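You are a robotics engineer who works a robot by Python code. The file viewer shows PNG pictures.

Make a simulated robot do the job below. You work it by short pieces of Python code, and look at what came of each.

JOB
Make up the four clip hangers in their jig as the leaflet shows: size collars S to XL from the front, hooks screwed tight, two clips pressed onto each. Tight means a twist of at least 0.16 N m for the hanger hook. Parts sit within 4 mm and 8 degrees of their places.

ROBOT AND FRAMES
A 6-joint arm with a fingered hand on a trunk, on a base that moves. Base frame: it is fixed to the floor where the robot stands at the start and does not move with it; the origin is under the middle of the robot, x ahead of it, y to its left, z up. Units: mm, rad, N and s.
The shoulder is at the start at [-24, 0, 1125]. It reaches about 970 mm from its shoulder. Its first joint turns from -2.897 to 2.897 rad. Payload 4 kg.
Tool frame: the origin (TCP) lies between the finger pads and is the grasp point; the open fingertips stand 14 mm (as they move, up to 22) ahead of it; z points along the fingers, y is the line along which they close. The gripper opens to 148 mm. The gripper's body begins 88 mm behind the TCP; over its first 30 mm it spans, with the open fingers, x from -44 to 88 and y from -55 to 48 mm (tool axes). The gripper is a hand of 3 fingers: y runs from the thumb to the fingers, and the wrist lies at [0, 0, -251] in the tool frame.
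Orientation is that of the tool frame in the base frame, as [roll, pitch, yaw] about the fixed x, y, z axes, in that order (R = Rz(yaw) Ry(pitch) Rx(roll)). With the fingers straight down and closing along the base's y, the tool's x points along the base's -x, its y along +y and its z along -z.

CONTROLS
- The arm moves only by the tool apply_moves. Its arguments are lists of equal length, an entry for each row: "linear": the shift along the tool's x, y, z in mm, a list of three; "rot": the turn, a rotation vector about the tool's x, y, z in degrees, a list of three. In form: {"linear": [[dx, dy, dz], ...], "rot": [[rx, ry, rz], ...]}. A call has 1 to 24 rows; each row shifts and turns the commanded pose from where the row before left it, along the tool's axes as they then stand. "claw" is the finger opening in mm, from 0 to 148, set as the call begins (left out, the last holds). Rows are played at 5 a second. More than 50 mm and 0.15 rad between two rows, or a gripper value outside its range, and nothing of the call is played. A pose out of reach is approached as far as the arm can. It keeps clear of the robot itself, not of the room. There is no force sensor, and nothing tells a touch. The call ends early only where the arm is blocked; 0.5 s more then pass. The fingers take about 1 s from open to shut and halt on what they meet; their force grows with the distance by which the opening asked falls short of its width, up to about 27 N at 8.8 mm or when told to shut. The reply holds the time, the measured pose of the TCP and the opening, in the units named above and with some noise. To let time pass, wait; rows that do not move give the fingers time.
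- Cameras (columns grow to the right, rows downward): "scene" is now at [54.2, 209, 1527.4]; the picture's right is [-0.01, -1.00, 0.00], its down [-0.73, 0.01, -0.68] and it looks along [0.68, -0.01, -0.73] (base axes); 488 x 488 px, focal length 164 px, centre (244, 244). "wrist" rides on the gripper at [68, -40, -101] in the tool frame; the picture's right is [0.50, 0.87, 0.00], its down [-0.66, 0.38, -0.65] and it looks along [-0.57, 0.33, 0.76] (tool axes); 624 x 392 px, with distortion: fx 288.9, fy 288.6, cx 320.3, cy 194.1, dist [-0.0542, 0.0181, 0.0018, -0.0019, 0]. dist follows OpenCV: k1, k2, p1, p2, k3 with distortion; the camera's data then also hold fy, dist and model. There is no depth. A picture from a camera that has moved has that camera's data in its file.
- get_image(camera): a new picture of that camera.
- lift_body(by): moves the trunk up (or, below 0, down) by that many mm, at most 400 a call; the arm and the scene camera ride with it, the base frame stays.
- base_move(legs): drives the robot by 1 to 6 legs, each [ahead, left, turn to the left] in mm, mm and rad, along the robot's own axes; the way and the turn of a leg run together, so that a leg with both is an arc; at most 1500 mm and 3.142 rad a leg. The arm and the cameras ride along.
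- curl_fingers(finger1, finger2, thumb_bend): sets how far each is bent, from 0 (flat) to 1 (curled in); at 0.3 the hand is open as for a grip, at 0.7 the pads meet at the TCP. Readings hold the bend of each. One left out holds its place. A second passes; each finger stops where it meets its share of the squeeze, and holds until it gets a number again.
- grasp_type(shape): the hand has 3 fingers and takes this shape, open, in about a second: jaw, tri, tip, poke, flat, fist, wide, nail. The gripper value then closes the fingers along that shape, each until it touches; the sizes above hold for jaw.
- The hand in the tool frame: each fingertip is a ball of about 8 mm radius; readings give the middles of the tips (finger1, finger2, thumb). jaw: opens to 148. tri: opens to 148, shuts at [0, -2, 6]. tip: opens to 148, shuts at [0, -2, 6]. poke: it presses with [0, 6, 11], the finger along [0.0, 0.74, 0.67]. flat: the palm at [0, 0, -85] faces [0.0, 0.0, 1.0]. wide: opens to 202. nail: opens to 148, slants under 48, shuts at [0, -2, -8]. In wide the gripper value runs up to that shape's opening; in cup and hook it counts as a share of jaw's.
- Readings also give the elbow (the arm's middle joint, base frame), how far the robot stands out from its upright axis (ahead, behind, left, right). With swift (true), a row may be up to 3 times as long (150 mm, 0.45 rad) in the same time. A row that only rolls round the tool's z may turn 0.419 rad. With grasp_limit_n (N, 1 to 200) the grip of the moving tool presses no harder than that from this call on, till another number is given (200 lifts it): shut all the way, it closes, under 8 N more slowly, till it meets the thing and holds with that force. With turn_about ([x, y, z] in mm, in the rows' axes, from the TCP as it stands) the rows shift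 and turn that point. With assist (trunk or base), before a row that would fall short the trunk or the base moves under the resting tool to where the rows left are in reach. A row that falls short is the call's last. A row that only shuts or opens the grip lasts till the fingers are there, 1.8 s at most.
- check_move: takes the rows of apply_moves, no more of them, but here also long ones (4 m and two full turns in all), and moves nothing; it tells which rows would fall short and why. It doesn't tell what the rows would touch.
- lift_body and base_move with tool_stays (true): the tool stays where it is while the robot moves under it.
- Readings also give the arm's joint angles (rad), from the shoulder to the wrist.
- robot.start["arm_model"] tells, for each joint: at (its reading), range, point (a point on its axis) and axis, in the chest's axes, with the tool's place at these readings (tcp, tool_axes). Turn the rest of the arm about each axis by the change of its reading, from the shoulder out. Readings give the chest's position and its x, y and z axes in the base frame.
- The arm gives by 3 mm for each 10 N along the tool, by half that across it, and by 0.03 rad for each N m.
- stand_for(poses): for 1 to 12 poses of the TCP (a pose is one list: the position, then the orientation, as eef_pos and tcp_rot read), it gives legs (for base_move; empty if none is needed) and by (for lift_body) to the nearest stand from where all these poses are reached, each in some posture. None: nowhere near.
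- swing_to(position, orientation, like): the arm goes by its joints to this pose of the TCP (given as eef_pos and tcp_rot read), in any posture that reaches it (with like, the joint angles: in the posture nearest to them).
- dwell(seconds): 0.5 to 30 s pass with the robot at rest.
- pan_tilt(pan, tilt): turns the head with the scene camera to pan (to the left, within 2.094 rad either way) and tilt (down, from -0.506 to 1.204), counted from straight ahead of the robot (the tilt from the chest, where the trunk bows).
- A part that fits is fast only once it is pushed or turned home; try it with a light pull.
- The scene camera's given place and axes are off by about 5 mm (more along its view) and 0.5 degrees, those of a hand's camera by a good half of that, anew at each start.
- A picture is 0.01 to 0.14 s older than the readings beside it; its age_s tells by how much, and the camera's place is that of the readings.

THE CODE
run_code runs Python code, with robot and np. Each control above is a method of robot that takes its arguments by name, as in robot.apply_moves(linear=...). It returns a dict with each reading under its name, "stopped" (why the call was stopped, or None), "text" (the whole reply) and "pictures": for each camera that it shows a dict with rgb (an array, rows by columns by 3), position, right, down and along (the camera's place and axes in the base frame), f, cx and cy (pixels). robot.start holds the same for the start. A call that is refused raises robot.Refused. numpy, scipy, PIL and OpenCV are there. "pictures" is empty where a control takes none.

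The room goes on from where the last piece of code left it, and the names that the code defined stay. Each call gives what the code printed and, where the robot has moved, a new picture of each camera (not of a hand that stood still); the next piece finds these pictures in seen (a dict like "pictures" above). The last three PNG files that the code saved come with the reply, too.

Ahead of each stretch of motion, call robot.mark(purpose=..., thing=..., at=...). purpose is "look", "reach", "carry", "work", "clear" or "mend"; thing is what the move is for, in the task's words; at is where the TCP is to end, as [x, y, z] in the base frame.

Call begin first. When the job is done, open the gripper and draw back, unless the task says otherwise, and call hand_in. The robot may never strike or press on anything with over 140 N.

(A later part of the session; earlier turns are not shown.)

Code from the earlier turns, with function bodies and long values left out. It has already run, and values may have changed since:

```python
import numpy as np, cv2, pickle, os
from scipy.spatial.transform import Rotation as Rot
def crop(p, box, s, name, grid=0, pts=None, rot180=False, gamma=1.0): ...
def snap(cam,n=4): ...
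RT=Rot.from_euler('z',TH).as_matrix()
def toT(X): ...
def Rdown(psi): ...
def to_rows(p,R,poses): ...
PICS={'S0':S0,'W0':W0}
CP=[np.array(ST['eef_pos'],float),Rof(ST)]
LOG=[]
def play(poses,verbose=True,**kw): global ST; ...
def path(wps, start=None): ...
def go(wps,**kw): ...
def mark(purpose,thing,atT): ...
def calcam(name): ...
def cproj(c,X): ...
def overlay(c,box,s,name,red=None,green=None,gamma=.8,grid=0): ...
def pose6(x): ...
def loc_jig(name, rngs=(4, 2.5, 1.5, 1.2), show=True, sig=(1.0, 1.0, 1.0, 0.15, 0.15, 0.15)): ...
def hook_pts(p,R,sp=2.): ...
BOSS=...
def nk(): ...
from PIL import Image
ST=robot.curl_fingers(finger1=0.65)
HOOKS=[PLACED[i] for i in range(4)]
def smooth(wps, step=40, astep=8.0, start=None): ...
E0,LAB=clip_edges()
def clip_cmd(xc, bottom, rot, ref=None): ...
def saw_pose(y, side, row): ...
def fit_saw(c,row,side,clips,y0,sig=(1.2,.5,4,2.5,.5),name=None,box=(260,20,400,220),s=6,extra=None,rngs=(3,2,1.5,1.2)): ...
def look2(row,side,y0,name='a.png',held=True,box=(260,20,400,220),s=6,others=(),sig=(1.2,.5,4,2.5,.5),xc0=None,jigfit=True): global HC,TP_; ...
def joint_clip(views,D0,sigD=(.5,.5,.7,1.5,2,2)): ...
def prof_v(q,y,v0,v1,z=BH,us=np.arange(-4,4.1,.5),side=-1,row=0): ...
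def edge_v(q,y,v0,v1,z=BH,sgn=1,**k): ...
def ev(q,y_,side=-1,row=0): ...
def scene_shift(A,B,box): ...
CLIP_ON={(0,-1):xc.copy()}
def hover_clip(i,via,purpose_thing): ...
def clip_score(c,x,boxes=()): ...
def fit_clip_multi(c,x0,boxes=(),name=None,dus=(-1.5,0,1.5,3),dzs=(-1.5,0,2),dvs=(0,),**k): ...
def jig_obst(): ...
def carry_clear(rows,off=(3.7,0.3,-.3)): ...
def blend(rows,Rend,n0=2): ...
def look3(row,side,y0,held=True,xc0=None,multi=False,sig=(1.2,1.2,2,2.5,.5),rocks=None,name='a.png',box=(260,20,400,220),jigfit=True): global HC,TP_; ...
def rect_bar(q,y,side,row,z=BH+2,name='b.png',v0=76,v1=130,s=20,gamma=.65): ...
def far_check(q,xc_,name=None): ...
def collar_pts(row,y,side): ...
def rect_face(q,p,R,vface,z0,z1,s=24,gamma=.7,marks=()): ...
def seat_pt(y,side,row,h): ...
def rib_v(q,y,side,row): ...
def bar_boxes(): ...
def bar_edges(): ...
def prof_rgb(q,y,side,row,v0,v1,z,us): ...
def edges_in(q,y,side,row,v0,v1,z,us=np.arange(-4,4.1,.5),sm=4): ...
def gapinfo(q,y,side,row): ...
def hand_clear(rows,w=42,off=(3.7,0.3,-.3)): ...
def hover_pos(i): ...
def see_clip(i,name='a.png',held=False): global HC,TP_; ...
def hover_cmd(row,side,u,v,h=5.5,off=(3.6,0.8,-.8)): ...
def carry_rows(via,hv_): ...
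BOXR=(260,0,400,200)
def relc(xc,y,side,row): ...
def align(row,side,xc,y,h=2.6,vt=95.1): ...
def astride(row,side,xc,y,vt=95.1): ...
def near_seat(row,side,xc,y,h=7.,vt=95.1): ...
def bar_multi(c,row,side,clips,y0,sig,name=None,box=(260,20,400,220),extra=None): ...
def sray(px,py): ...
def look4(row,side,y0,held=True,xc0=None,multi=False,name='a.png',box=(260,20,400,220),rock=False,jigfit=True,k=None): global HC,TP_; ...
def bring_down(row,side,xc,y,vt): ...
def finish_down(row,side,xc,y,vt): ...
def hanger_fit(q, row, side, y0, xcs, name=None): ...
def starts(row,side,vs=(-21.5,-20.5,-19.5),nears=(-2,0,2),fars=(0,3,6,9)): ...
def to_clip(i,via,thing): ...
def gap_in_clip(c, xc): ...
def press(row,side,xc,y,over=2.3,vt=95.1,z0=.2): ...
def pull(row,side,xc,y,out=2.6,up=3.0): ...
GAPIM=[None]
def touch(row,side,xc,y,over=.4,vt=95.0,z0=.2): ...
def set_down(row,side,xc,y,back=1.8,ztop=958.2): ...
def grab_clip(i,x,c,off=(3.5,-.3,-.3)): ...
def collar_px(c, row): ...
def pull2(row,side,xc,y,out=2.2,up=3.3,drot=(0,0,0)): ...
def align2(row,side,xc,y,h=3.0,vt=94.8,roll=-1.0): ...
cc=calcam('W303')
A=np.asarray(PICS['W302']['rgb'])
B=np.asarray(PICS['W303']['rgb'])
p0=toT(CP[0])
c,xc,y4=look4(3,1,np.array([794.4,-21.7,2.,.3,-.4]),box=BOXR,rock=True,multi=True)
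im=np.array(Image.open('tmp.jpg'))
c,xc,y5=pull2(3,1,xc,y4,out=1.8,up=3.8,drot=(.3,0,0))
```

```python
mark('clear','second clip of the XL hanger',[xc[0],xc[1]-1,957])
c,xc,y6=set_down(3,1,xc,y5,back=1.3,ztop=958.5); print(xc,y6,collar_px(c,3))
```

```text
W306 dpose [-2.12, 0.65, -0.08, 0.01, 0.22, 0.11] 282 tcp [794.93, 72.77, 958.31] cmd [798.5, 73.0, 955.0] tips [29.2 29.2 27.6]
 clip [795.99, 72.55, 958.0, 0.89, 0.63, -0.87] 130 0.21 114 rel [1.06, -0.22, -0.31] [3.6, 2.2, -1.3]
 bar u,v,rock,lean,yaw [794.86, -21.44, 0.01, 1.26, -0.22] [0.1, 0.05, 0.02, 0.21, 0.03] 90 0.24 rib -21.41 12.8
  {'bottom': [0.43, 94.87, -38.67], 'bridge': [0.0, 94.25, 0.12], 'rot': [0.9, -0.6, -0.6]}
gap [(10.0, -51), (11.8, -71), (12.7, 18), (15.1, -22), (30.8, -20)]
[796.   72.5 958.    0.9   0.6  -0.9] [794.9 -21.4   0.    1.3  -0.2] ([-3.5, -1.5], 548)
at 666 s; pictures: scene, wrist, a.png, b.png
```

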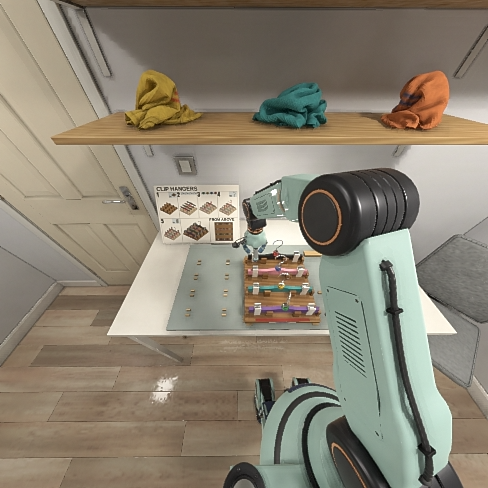

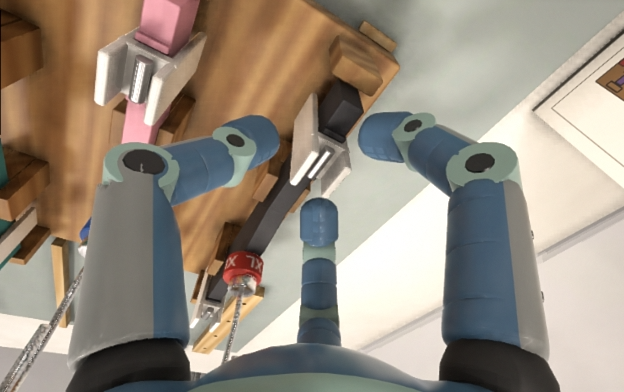

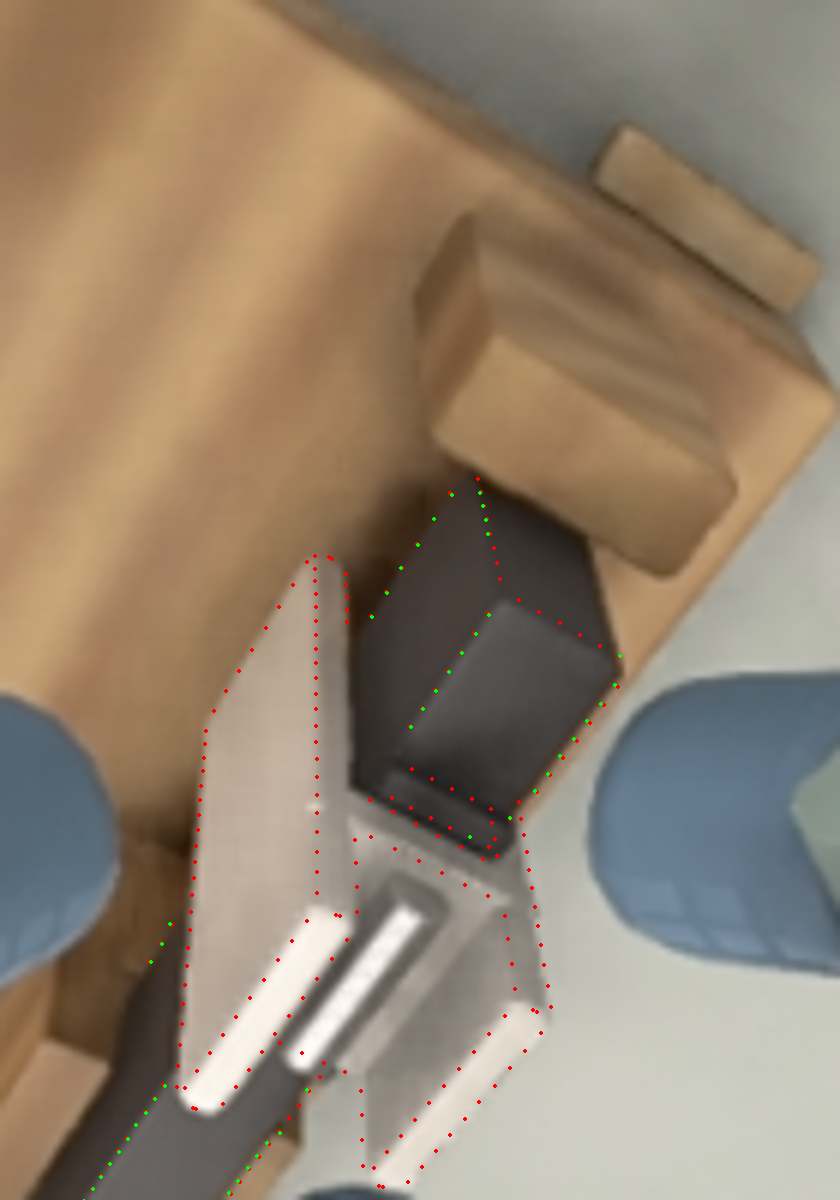

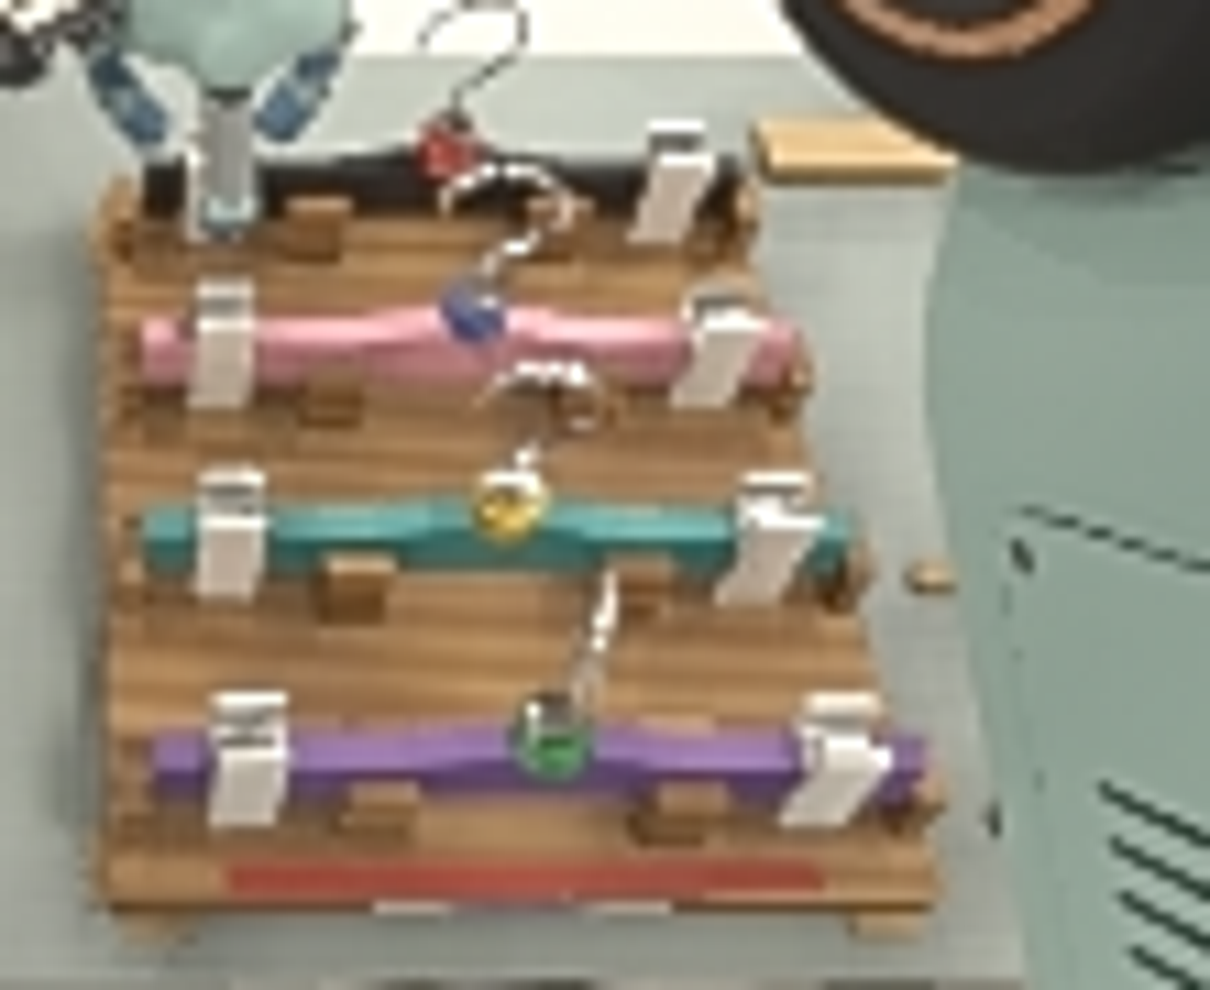

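```python
p0=toT(CP[0])
rows=path([(p0+[0,0,26],None,26)])
rows+=smooth([(np.array(w,float),0) for w in [[790,92,1015],[745,130,1055],[680,160,1090],[620,170,1110]]],step=45,start=rows[-1])
for w in (42,70,100):
    print(w,hand_clear(rows,w=w).T.astype(int).tolist())
print(hand_clear([(CP[0],CP[1])],w=70),hand_clear([(CP[0],CP[1])],w=100))
for p,R in rows: print(np.round(toT(p),0).tolist(),end=' ')
L,A=to_rows(CP[0],CP[1],rows); print(robot.check_move(linear=L,rot=A)['text'])
for k,v in CLIP_ON.items(): print(k,np.round(v,1))
```

```text
42 [[27, 30, 50, 80, 99, 99, 99], [5, 18, 49, 76, 98, 99, 99]]
70 [[26, 28, 42, 70, 99, 99, 99], [6, 24, 49, 74, 97, 99, 99]]
100 [[26, 27, 37, 63, 93, 99, 99], [-1, 15, 50, 73, 97, 99, 99]]
[[26.  3.]] [[26. -4.]]
[799.0, 73.0, 981.0] [789.0, 93.0, 1017.0] [764.0, 117.0, 1042.0] [733.0, 137.0, 1063.0] [699.0, 154.0, 1082.0] [660.0, 164.0, 1098.0] [620.0, 170.0, 1110.0] every row is in reach
fingertips at the last pose, as now bent (base frame): [[547.0, 371.0, 1107.0], [562.0, 323.0, 1107.0], [514.0, 334.0, 1108.0]]
(0, -1) [ 556.2 -114.   958.     0.8    0.7    0.3]
(0, 1) [555.7  74.6 958.3   0.    0.    2. ]
(1, -1) [ 635.3 -116.2  957.8    0.4    0.1   -1.1]
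(1, 1) [636.5  74.6 958.1   0.6   0.3  -2.2]
(2, -1) [ 714.7 -116.8  957.9    0.7    0.2    0. ]
(2, 1) [715.8  74.4 959.   -0.6   0.5  -1.3]
(3, -1) [ 794.  -117.2  957.7    1.     0.7   -0.7]
(3, 1) [796.   72.5 958.    0.9   0.6  -0.9]
at 666 s; pictures: scene, wrist
```

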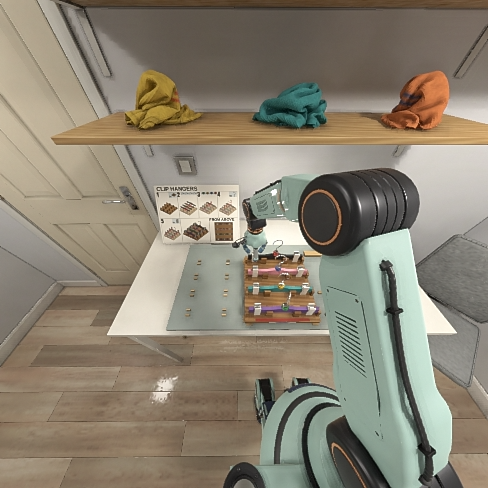

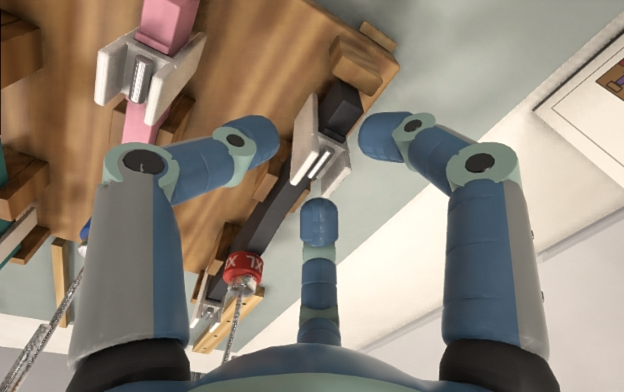

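```python
S0=snap('scene',12)
mark('clear','the finished hangers',[620,170,1110])
play(rows,claw=64,verbose=False)
k=nk(); cc=calcam(k); print(k,np.round(cc['tp'],1),ST['grip_width'],ST['stopped'])
S=snap('scene',12); crop(S,(150,175,400,340),6,'b.png',gamma=.9)
Wp=snap('wrist',6); crop(Wp,(0,0,624,392),2.5 if False else 2,'c.png',gamma=.85)
```

```text
W307 [ 618.8  166.7 1110.8] 64.2 None
at 668 s; pictures: scene, wrist, b.png, c.png
```

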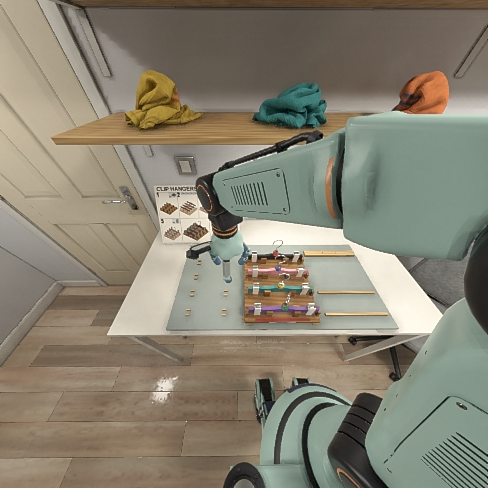

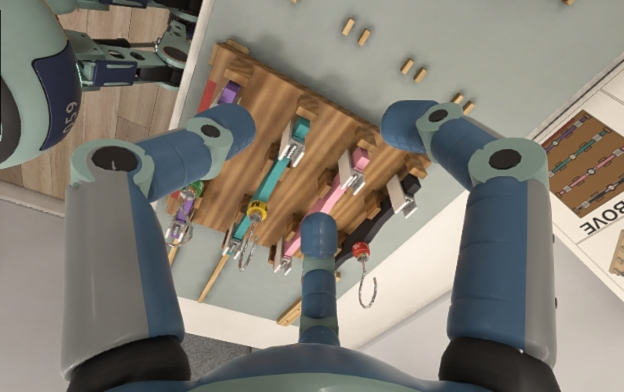

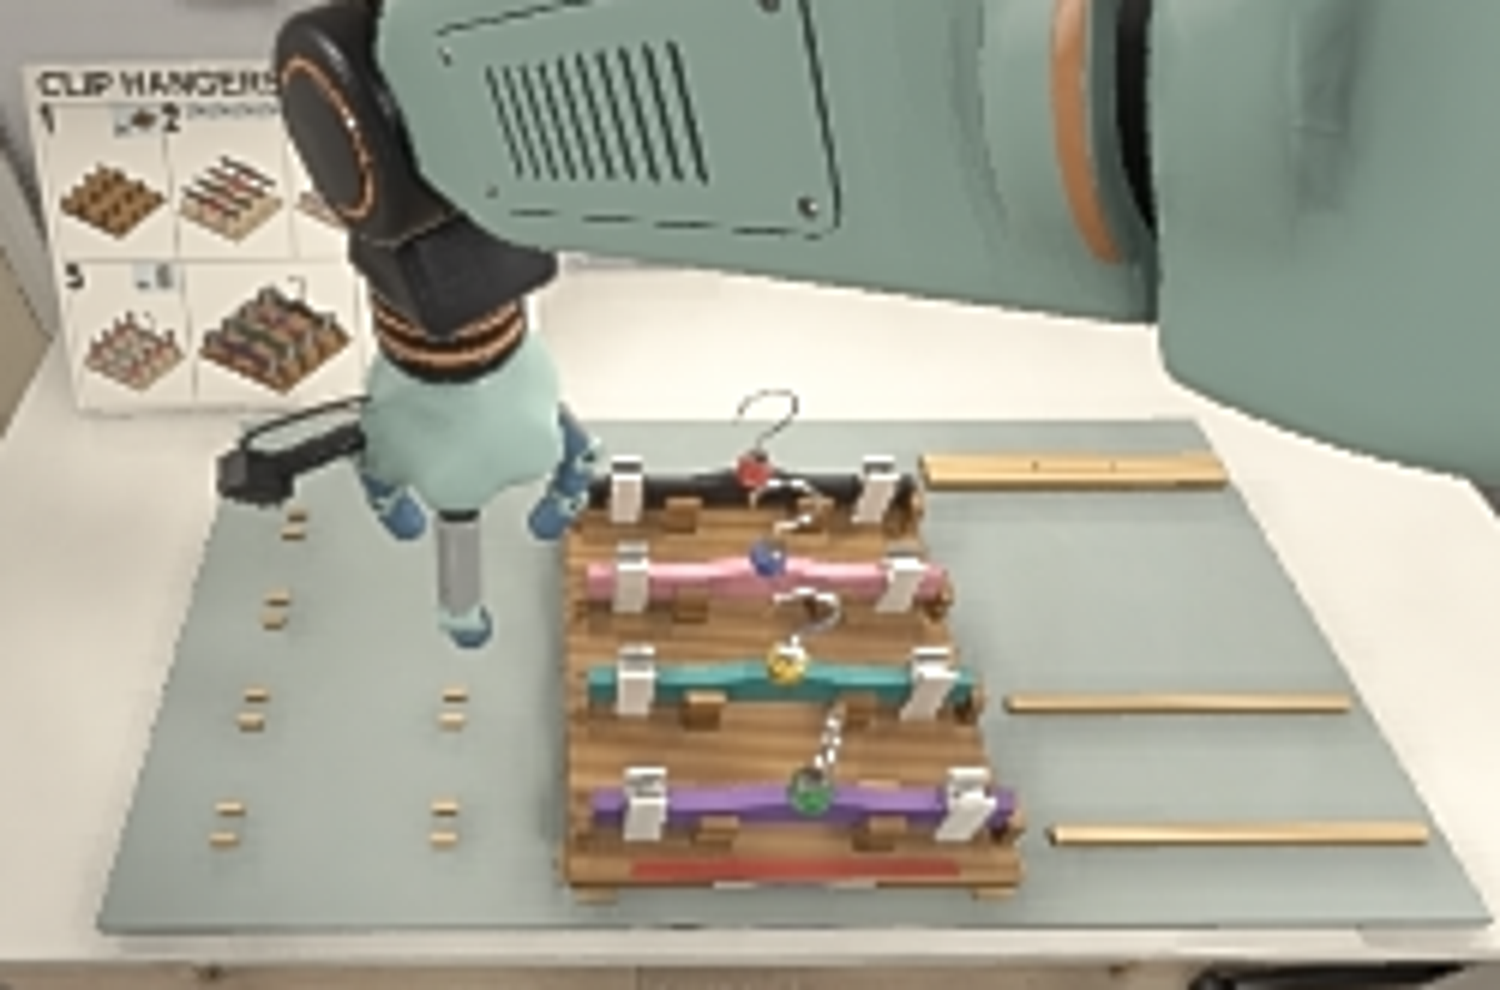

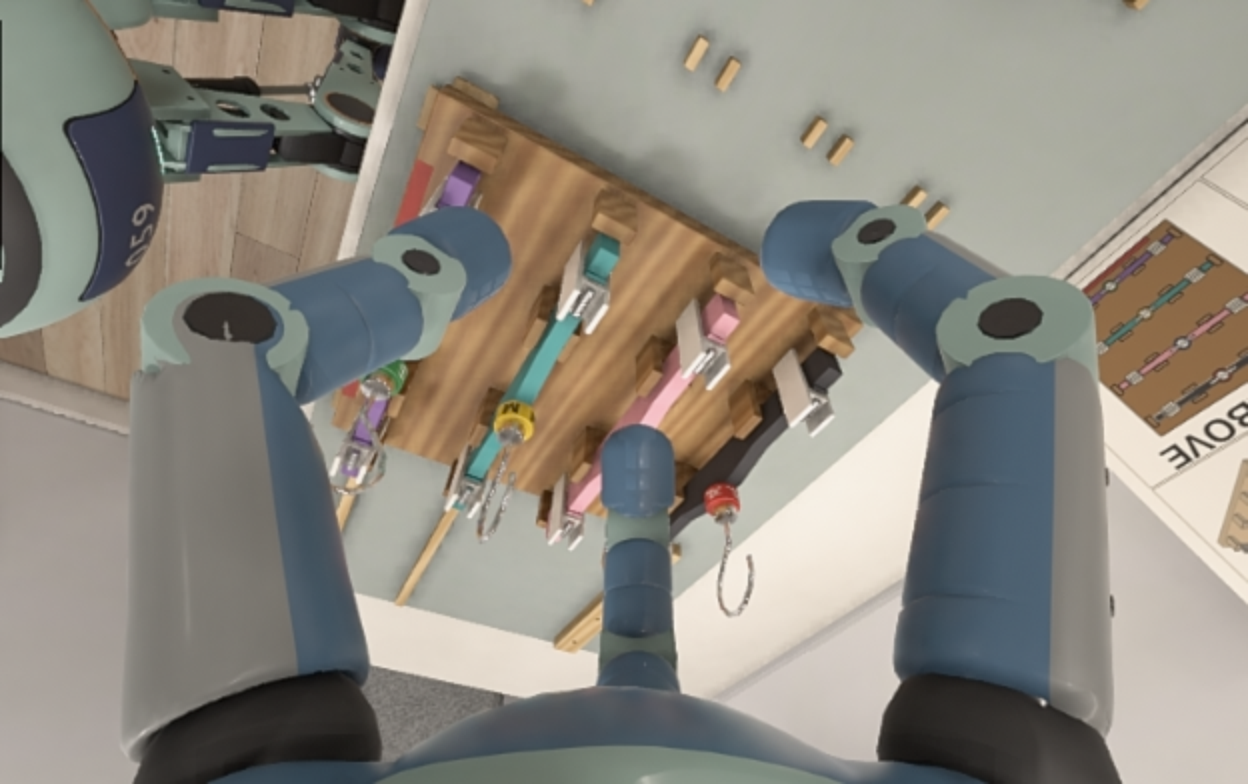

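```python
cc=loc_jig('W307',show=False); cc['rgb']=Wp['rgb']
pts=[]
for kk,v in CLIP_ON.items():
    p,R=pose6(v); pts.append(E0[::3,:3]@R.T+p)
for p,R in HOOKS: pts.append(hook_pts(np.array(p,float),R,6.)); print('hook',np.round(p,1),np.round(np.degrees(Rot.from_matrix(R).as_euler('xyz')),1))
uv=cproj(cc,np.vstack(pts)); overlay(cc,(150,70,450,320),5,'a.png',uv,uv[:0],gamma=.85)
for i,(p,R,r,w) in enumerate(LOG):
    t=toT(p)
    if abs(t[1]+20)<45 and 540<t[0]<590 and t[2]>975 and r['clock']<420:
        Q=RT.T@R@(RT.T@Rdown(0)).T
        print(i,r['clock'],np.round(t,1).tolist(),'yaw',round(np.degrees(np.arctan2(Q[1,0],Q[0,0]))),'grip',r['grip_width'],r['shape'])
```

```text
hook [555.7 -19.1 963.5] [ 0.2  0.1 72.4]
hook [635.5 -20.7 963. ] [ 0.  0. -5.]
hook [714.5 -20.7 963. ] [ 0.  0. -9.]
hook [794.6 -21.6 963. ] [0.  0.  6.2]
35 62.9 [557.0, -21.0, 1000.0] yaw 0 grip 20.4 jaw
36 63.9 [560.1, -21.4, 979.3] yaw 0 grip 20.4 jaw
65 115.0 [559.0, -21.0, 1014.0] yaw 120 grip 2.0 jaw
66 115.8 [561.5, -19.0, 999.6] yaw 120 grip 2.0 jaw
67 116.5 [560.4, -20.8, 996.6] yaw 120 grip 2.0 jaw
68 117.7 [560.2, -20.7, 990.6] yaw 120 grip 2.0 jaw
69 118.8 [560.0, -20.3, 987.6] yaw 120 grip 2.0 jaw
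70 120.4 [559.7, -20.2, 987.6] yaw 0 grip 1.1 jaw
71 122.1 [559.2, -20.2, 987.3] yaw -148 grip 2.3 jaw
72 123.2 [559.2, -20.2, 992.8] yaw -148 grip 0.1 jaw
73 124.1 [558.8, -20.3, 989.3] yaw -148 grip 0.1 jaw
74 125.2 [558.8, -20.3, 989.3] yaw -148 grip 31.3 jaw
75 128.5 [558.4, -20.3, 984.3] yaw -179 grip 31.3 jaw
76 129.4 [557.2, -20.0, 977.0] yaw -179 grip 24.2 jaw
77 130.5 [557.2, -20.0, 977.0] yaw -179 grip 14.0 jaw
78 133.8 [557.2, -20.0, 976.4] yaw -148 grip 12.9 jaw
79 134.7 [557.2, -20.0, 982.4] yaw -148 grip 12.8 jaw
80 135.6 [557.2, -20.0, 976.4] yaw -148 grip 13.7 jaw
81 139.8 [557.2, -20.0, 976.4] yaw -179 grip 26.9 jaw
82 143.9 [557.2, -20.0, 976.1] yaw -148 grip 12.1 jaw
83 148.2 [557.2, -20.0, 976.1] yaw -179 grip 26.6 jaw
84 152.7 [557.2, -20.0, 975.9] yaw -148 grip 14.3 jaw
85 156.7 [557.2, -20.0, 975.9] yaw -179 grip 26.8 jaw
86 161.4 [557.2, -20.0, 975.7] yaw -148 grip 12.3 jaw
87 165.5 [557.2, -20.0, 975.7] yaw -179 grip 27.5 jaw
90 171.4 [557.2, -20.4, 978.6] yaw -148 grip 38.1 jaw
91 174.4 [546.2, -13.8, 1024.2] yaw 88 grip 38.3 jaw
92 175.6 [551.5, -9.3, 1023.0] yaw 60 grip 39.1 jaw
93 176.5 [553.4, -8.4, 1023.0] yaw 51 grip 38.4 jaw
94 177.8 [560.3, -7.7, 1023.0] yaw 21 grip 41.0 jaw
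95 180.5 [553.3, -9.2, 1023.4] yaw 48 grip 31.6 jaw
96 182.2 [559.4, -7.7, 1023.6] yaw 13 grip 33.6 jaw
97 183.3 [555.9, -7.2, 1023.6] yaw 30 grip 32.0 jaw
98 184.7 [559.2, 11.5, 1023.6] yaw 30 grip 31.4 jaw
99 185.6 [560.2, 15.5, 1059.6] yaw 30 grip 31.4 jaw
100 188.1 [568.8, -32.2, 1023.8] yaw -18 grip 58.7 jaw
101 191.5 [568.8, -32.2, 1023.8] yaw -18 grip 34.1 fingers
102 193.5 [567.6, -36.0, 1060.8] yaw -18 grip 57.7 jaw
at 668 s; pictures: a.png
```

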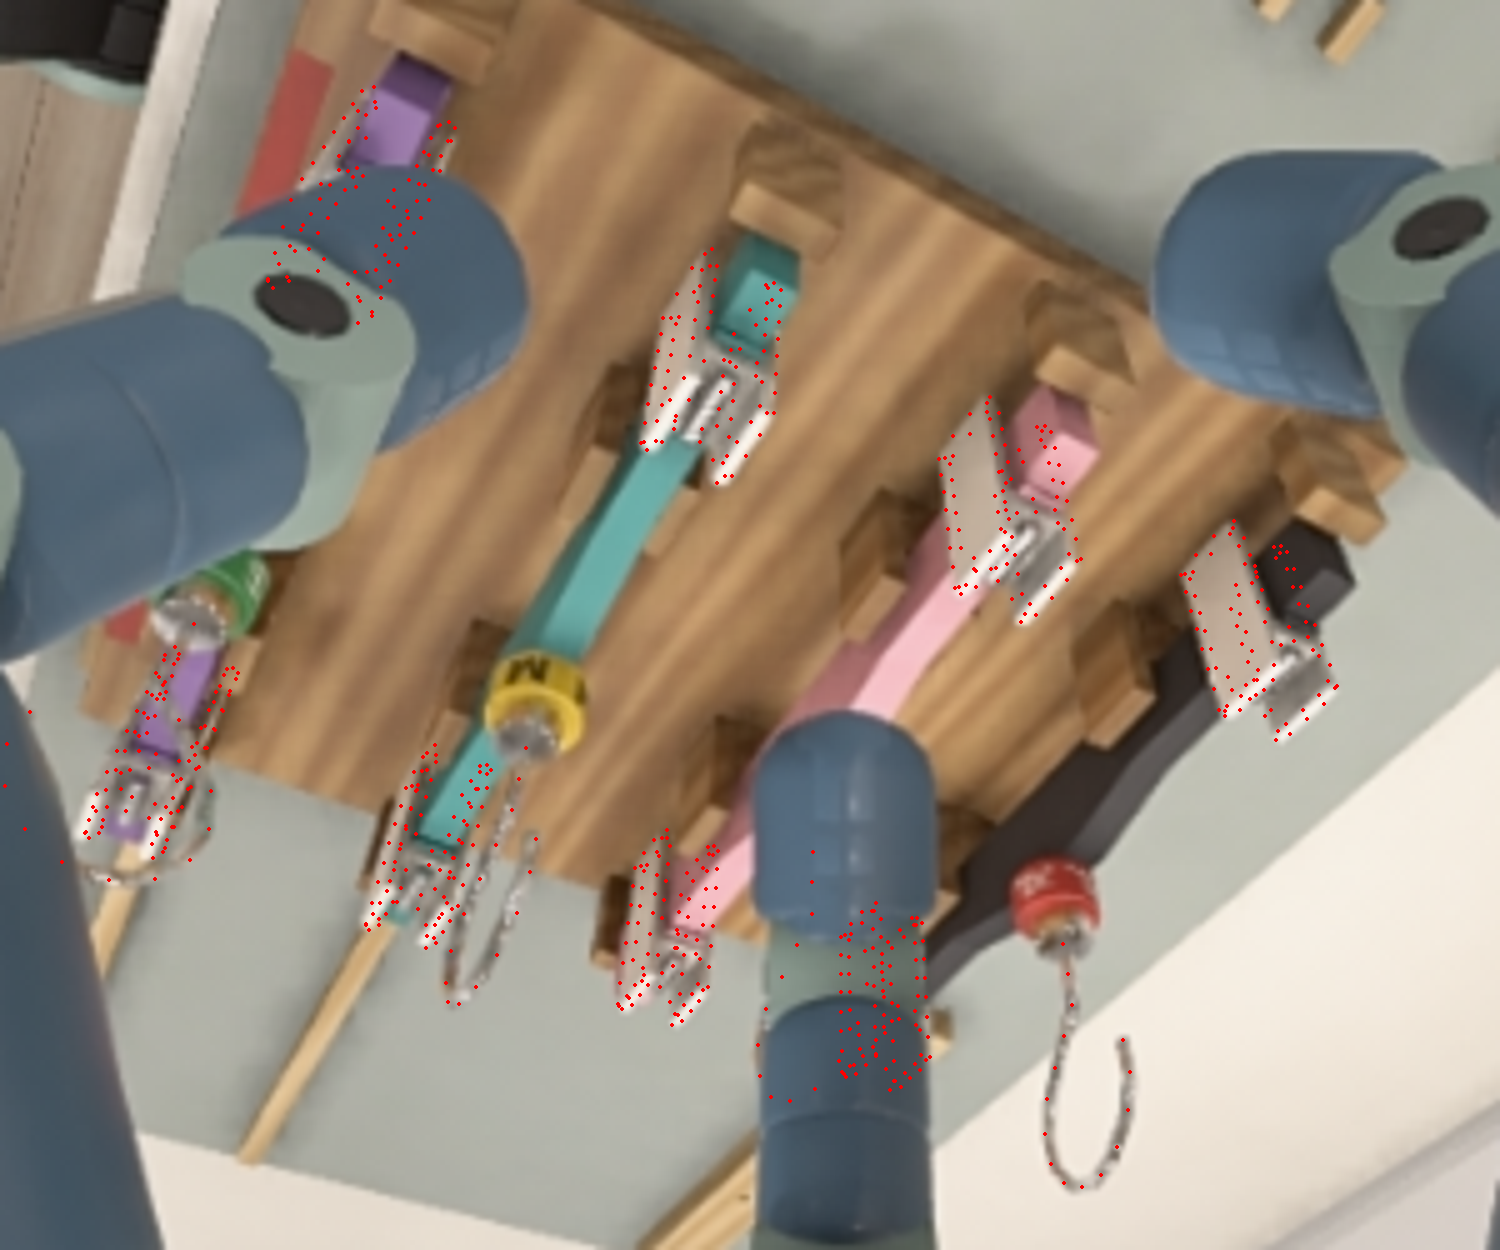

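```python
for row in (1,2,3):
    print('row',row)
    for i,(p,R,r,w) in enumerate(LOG):
        t=toT(p)
        if abs(t[1]+20)<30 and abs(t[0]-BOSS[row][0]-3)<22 and t[2]>972 and 195<r['clock']<535:
            Q=RT.T@R@(RT.T@Rdown(0)).T
            print(' ',i,r['clock'],np.round(t,1).tolist(),'yaw',round(np.degrees(np.arctan2(Q[1,0],Q[0,0]))),'grip',r['grip_width'])
```

```text
row 1
  172 348.5 [637.6, -11.4, 1016.9] yaw 18 grip 3.7
  173 349.4 [637.2, -12.3, 1003.6] yaw 18 grip 3.7
  174 350.1 [638.0, -10.8, 1001.6] yaw 18 grip 3.7
  175 351.6 [638.0, -10.6, 996.4] yaw 18 grip 5.0
  176 352.6 [638.0, -10.6, 1000.9] yaw 18 grip 4.0
  177 353.5 [638.0, -10.6, 997.3] yaw 18 grip 4.5
  178 358.4 [638.3, -19.6, 1072.0] yaw 110 grip 13.8
  179 362.2 [638.5, -19.6, 988.5] yaw 167 grip 48.3
  180 363.4 [638.4, -19.7, 977.1] yaw 174 grip 21.1
  181 367.3 [638.4, -19.7, 976.2] yaw -155 grip 12.7
  182 371.4 [638.4, -19.7, 976.2] yaw 174 grip 22.1
  183 375.3 [638.4, -19.7, 975.5] yaw -155 grip 12.9
  184 379.5 [638.4, -19.7, 975.5] yaw 174 grip 22.5
  185 383.4 [638.4, -19.7, 975.5] yaw -155 grip 13.1
  186 387.7 [638.4, -19.7, 975.5] yaw 174 grip 22.0
  187 391.6 [638.4, -19.7, 975.4] yaw -155 grip 13.2
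  188 395.8 [638.4, -19.7, 975.4] yaw 174 grip 23.0
  189 399.7 [638.4, -19.7, 975.3] yaw -155 grip 12.8
  190 402.6 [638.4, -19.7, 975.3] yaw 33 grip 23.0
  191 404.4 [650.6, -22.3, 1023.8] yaw 33 grip 52.8
  192 408.2 [634.5, -32.0, 1023.8] yaw -60 grip 29.0
  193 409.9 [627.9, -29.5, 1023.8] yaw -94 grip 30.9
  194 412.1 [632.0, -34.1, 1023.8] yaw -58 grip 75.1
  195 413.6 [635.2, -33.6, 1024.6] yaw -58 grip 40.7
  196 416.3 [630.2, -30.0, 1024.4] yaw -84 grip 25.9
  197 417.6 [627.5, -27.0, 1024.4] yaw -102 grip 26.1
  198 420.6 [626.6, -28.3, 1066.4] yaw -88 grip 41.6
row 2
  128 238.0 [717.3, -13.0, 1018.9] yaw 16 grip 4.1
  129 239.1 [717.0, -12.3, 1001.8] yaw 16 grip 4.1
  130 239.9 [717.0, -12.3, 998.2] yaw 16 grip 4.0
  131 240.5 [717.0, -12.3, 995.6] yaw 16 grip 4.0
  132 242.0 [719.5, -12.9, 995.4] yaw -4 grip 4.4
  133 242.9 [719.5, -12.9, 999.9] yaw -4 grip 4.4
  134 243.7 [719.5, -12.9, 996.3] yaw -4 grip 4.4
  135 248.4 [717.0, -21.5, 1075.0] yaw 30 grip 21.9
  136 252.3 [716.6, -21.1, 988.4] yaw 174 grip 62.2
  137 253.2 [718.2, -20.4, 976.8] yaw 174 grip 26.5
  138 257.4 [718.2, -20.4, 975.9] yaw -155 grip 12.9
  139 261.5 [718.2, -20.4, 975.9] yaw 174 grip 24.6
  140 265.8 [718.2, -20.4, 975.2] yaw -155 grip 13.6
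  141 269.9 [718.2, -20.4, 975.2] yaw 174 grip 24.5
  142 274.2 [718.2, -20.4, 974.9] yaw -155 grip 14.3
  143 278.3 [718.2, -20.4, 974.9] yaw 174 grip 26.4
  144 282.6 [718.2, -20.4, 974.6] yaw -155 grip 14.9
  145 285.7 [718.2, -20.4, 974.6] yaw 45 grip 25.7
  146 288.8 [718.2, -20.4, 974.5] yaw -155 grip 11.9
  147 294.1 [713.0, -3.1, 1023.4] yaw 135 grip 58.4
  148 298.5 [734.9, -23.6, 1023.3] yaw 20 grip 33.7
  149 300.0 [728.3, -34.7, 1023.3] yaw -22 grip 33.5
  150 302.1 [710.5, -37.2, 1023.3] yaw -82 grip 36.3
  151 303.6 [712.5, -32.9, 1023.3] yaw -65 grip 45.1
  152 305.9 [709.6, -31.0, 1023.3] yaw -82 grip 27.8
  153 307.0 [706.9, -28.3, 1023.3] yaw -99 grip 26.8
  154 307.9 [705.9, -26.8, 1023.3] yaw -107 grip 27.7
  155 310.1 [702.5, -25.7, 1065.3] yaw -100 grip 44.0
row 3
  211 442.3 [798.7, -21.5, 1006.7] yaw 50 grip 0.1
  212 443.3 [799.1, -21.5, 995.7] yaw 50 grip 0.1
  213 444.7 [799.1, -22.0, 988.7] yaw 50 grip 0.1
  214 447.0 [798.3, -21.6, 989.0] yaw -155 grip 0.1
  215 447.9 [798.3, -21.6, 995.5] yaw -155 grip 0.1
  216 448.9 [798.3, -21.6, 990.9] yaw -155 grip 0.1
  217 453.7 [798.3, -21.7, 977.3] yaw 174 grip 25.0
  218 458.2 [798.9, -21.9, 976.9] yaw -155 grip 12.3
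  219 462.5 [798.9, -21.9, 976.9] yaw 170 grip 25.6
  220 467.0 [798.9, -21.9, 976.5] yaw -155 grip 14.5
  221 471.0 [798.9, -21.9, 976.5] yaw 170 grip 25.7
  222 475.5 [798.9, -21.9, 976.1] yaw -155 grip 14.1
  223 479.7 [798.9, -21.9, 976.1] yaw 170 grip 25.3
  224 483.8 [798.9, -21.9, 975.9] yaw -155 grip 14.1
  225 487.9 [798.9, -21.9, 975.9] yaw 167 grip 24.0
  226 491.2 [798.9, -21.9, 975.8] yaw -23 grip 11.9
  227 494.0 [802.9, -37.0, 1024.4] yaw -19 grip 52.3
  228 494.9 [804.5, -33.2, 1023.8] yaw -19 grip 36.6
  229 497.8 [796.4, -34.1, 1023.8] yaw -56 grip 26.2
  230 498.6 [795.3, -33.2, 1023.8] yaw -61 grip 39.9
  231 501.0 [790.5, -30.7, 1023.8] yaw -85 grip 33.7
  232 503.1 [789.7, -29.2, 1023.6] yaw -73 grip 57.2
  233 504.7 [791.6, -28.8, 1023.6] yaw -75 grip 34.7
  234 507.2 [789.5, -26.7, 1023.6] yaw -90 grip 23.9
  235 508.8 [789.9, -31.1, 1023.8] yaw -84 grip 33.9
  236 511.3 [789.9, -23.1, 1023.8] yaw -84 grip 19.8
  237 513.4 [788.2, -32.0, 1023.6] yaw -82 grip 49.9
  238 515.0 [790.5, -31.3, 1024.6] yaw -83 grip 36.2
  239 517.4 [788.4, -29.3, 1024.6] yaw -96 grip 23.4
  240 519.3 [787.6, -29.9, 1023.8] yaw -88 grip 55.3
  241 519.9 [788.2, -32.7, 1024.0] yaw -82 grip 55.7
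  242 521.2 [790.5, -32.4, 1024.0] yaw -82 grip 42.8
  243 523.5 [789.0, -30.4, 1023.8] yaw -92 grip 21.1
  244 525.2 [789.0, -30.4, 1023.8] yaw -92 grip 67.6
  245 526.0 [786.4, -31.8, 1023.8] yaw -82 grip 67.5
  246 527.8 [788.9, -31.5, 1023.8] yaw -82 grip 32.7
  247 528.4 [790.7, -31.1, 1024.0] yaw -82 grip 32.7
  248 530.9 [789.0, -29.4, 1024.0] yaw -93 grip 22.2
  249 532.6 [789.0, -29.4, 1024.0] yaw -93 grip 66.6
  250 533.4 [789.0, -29.4, 1065.0] yaw -84 grip 66.6
at 668 s; pictures: none, as the robot has not moved
```

Request:
hand_in()

```text
Handed in.
```

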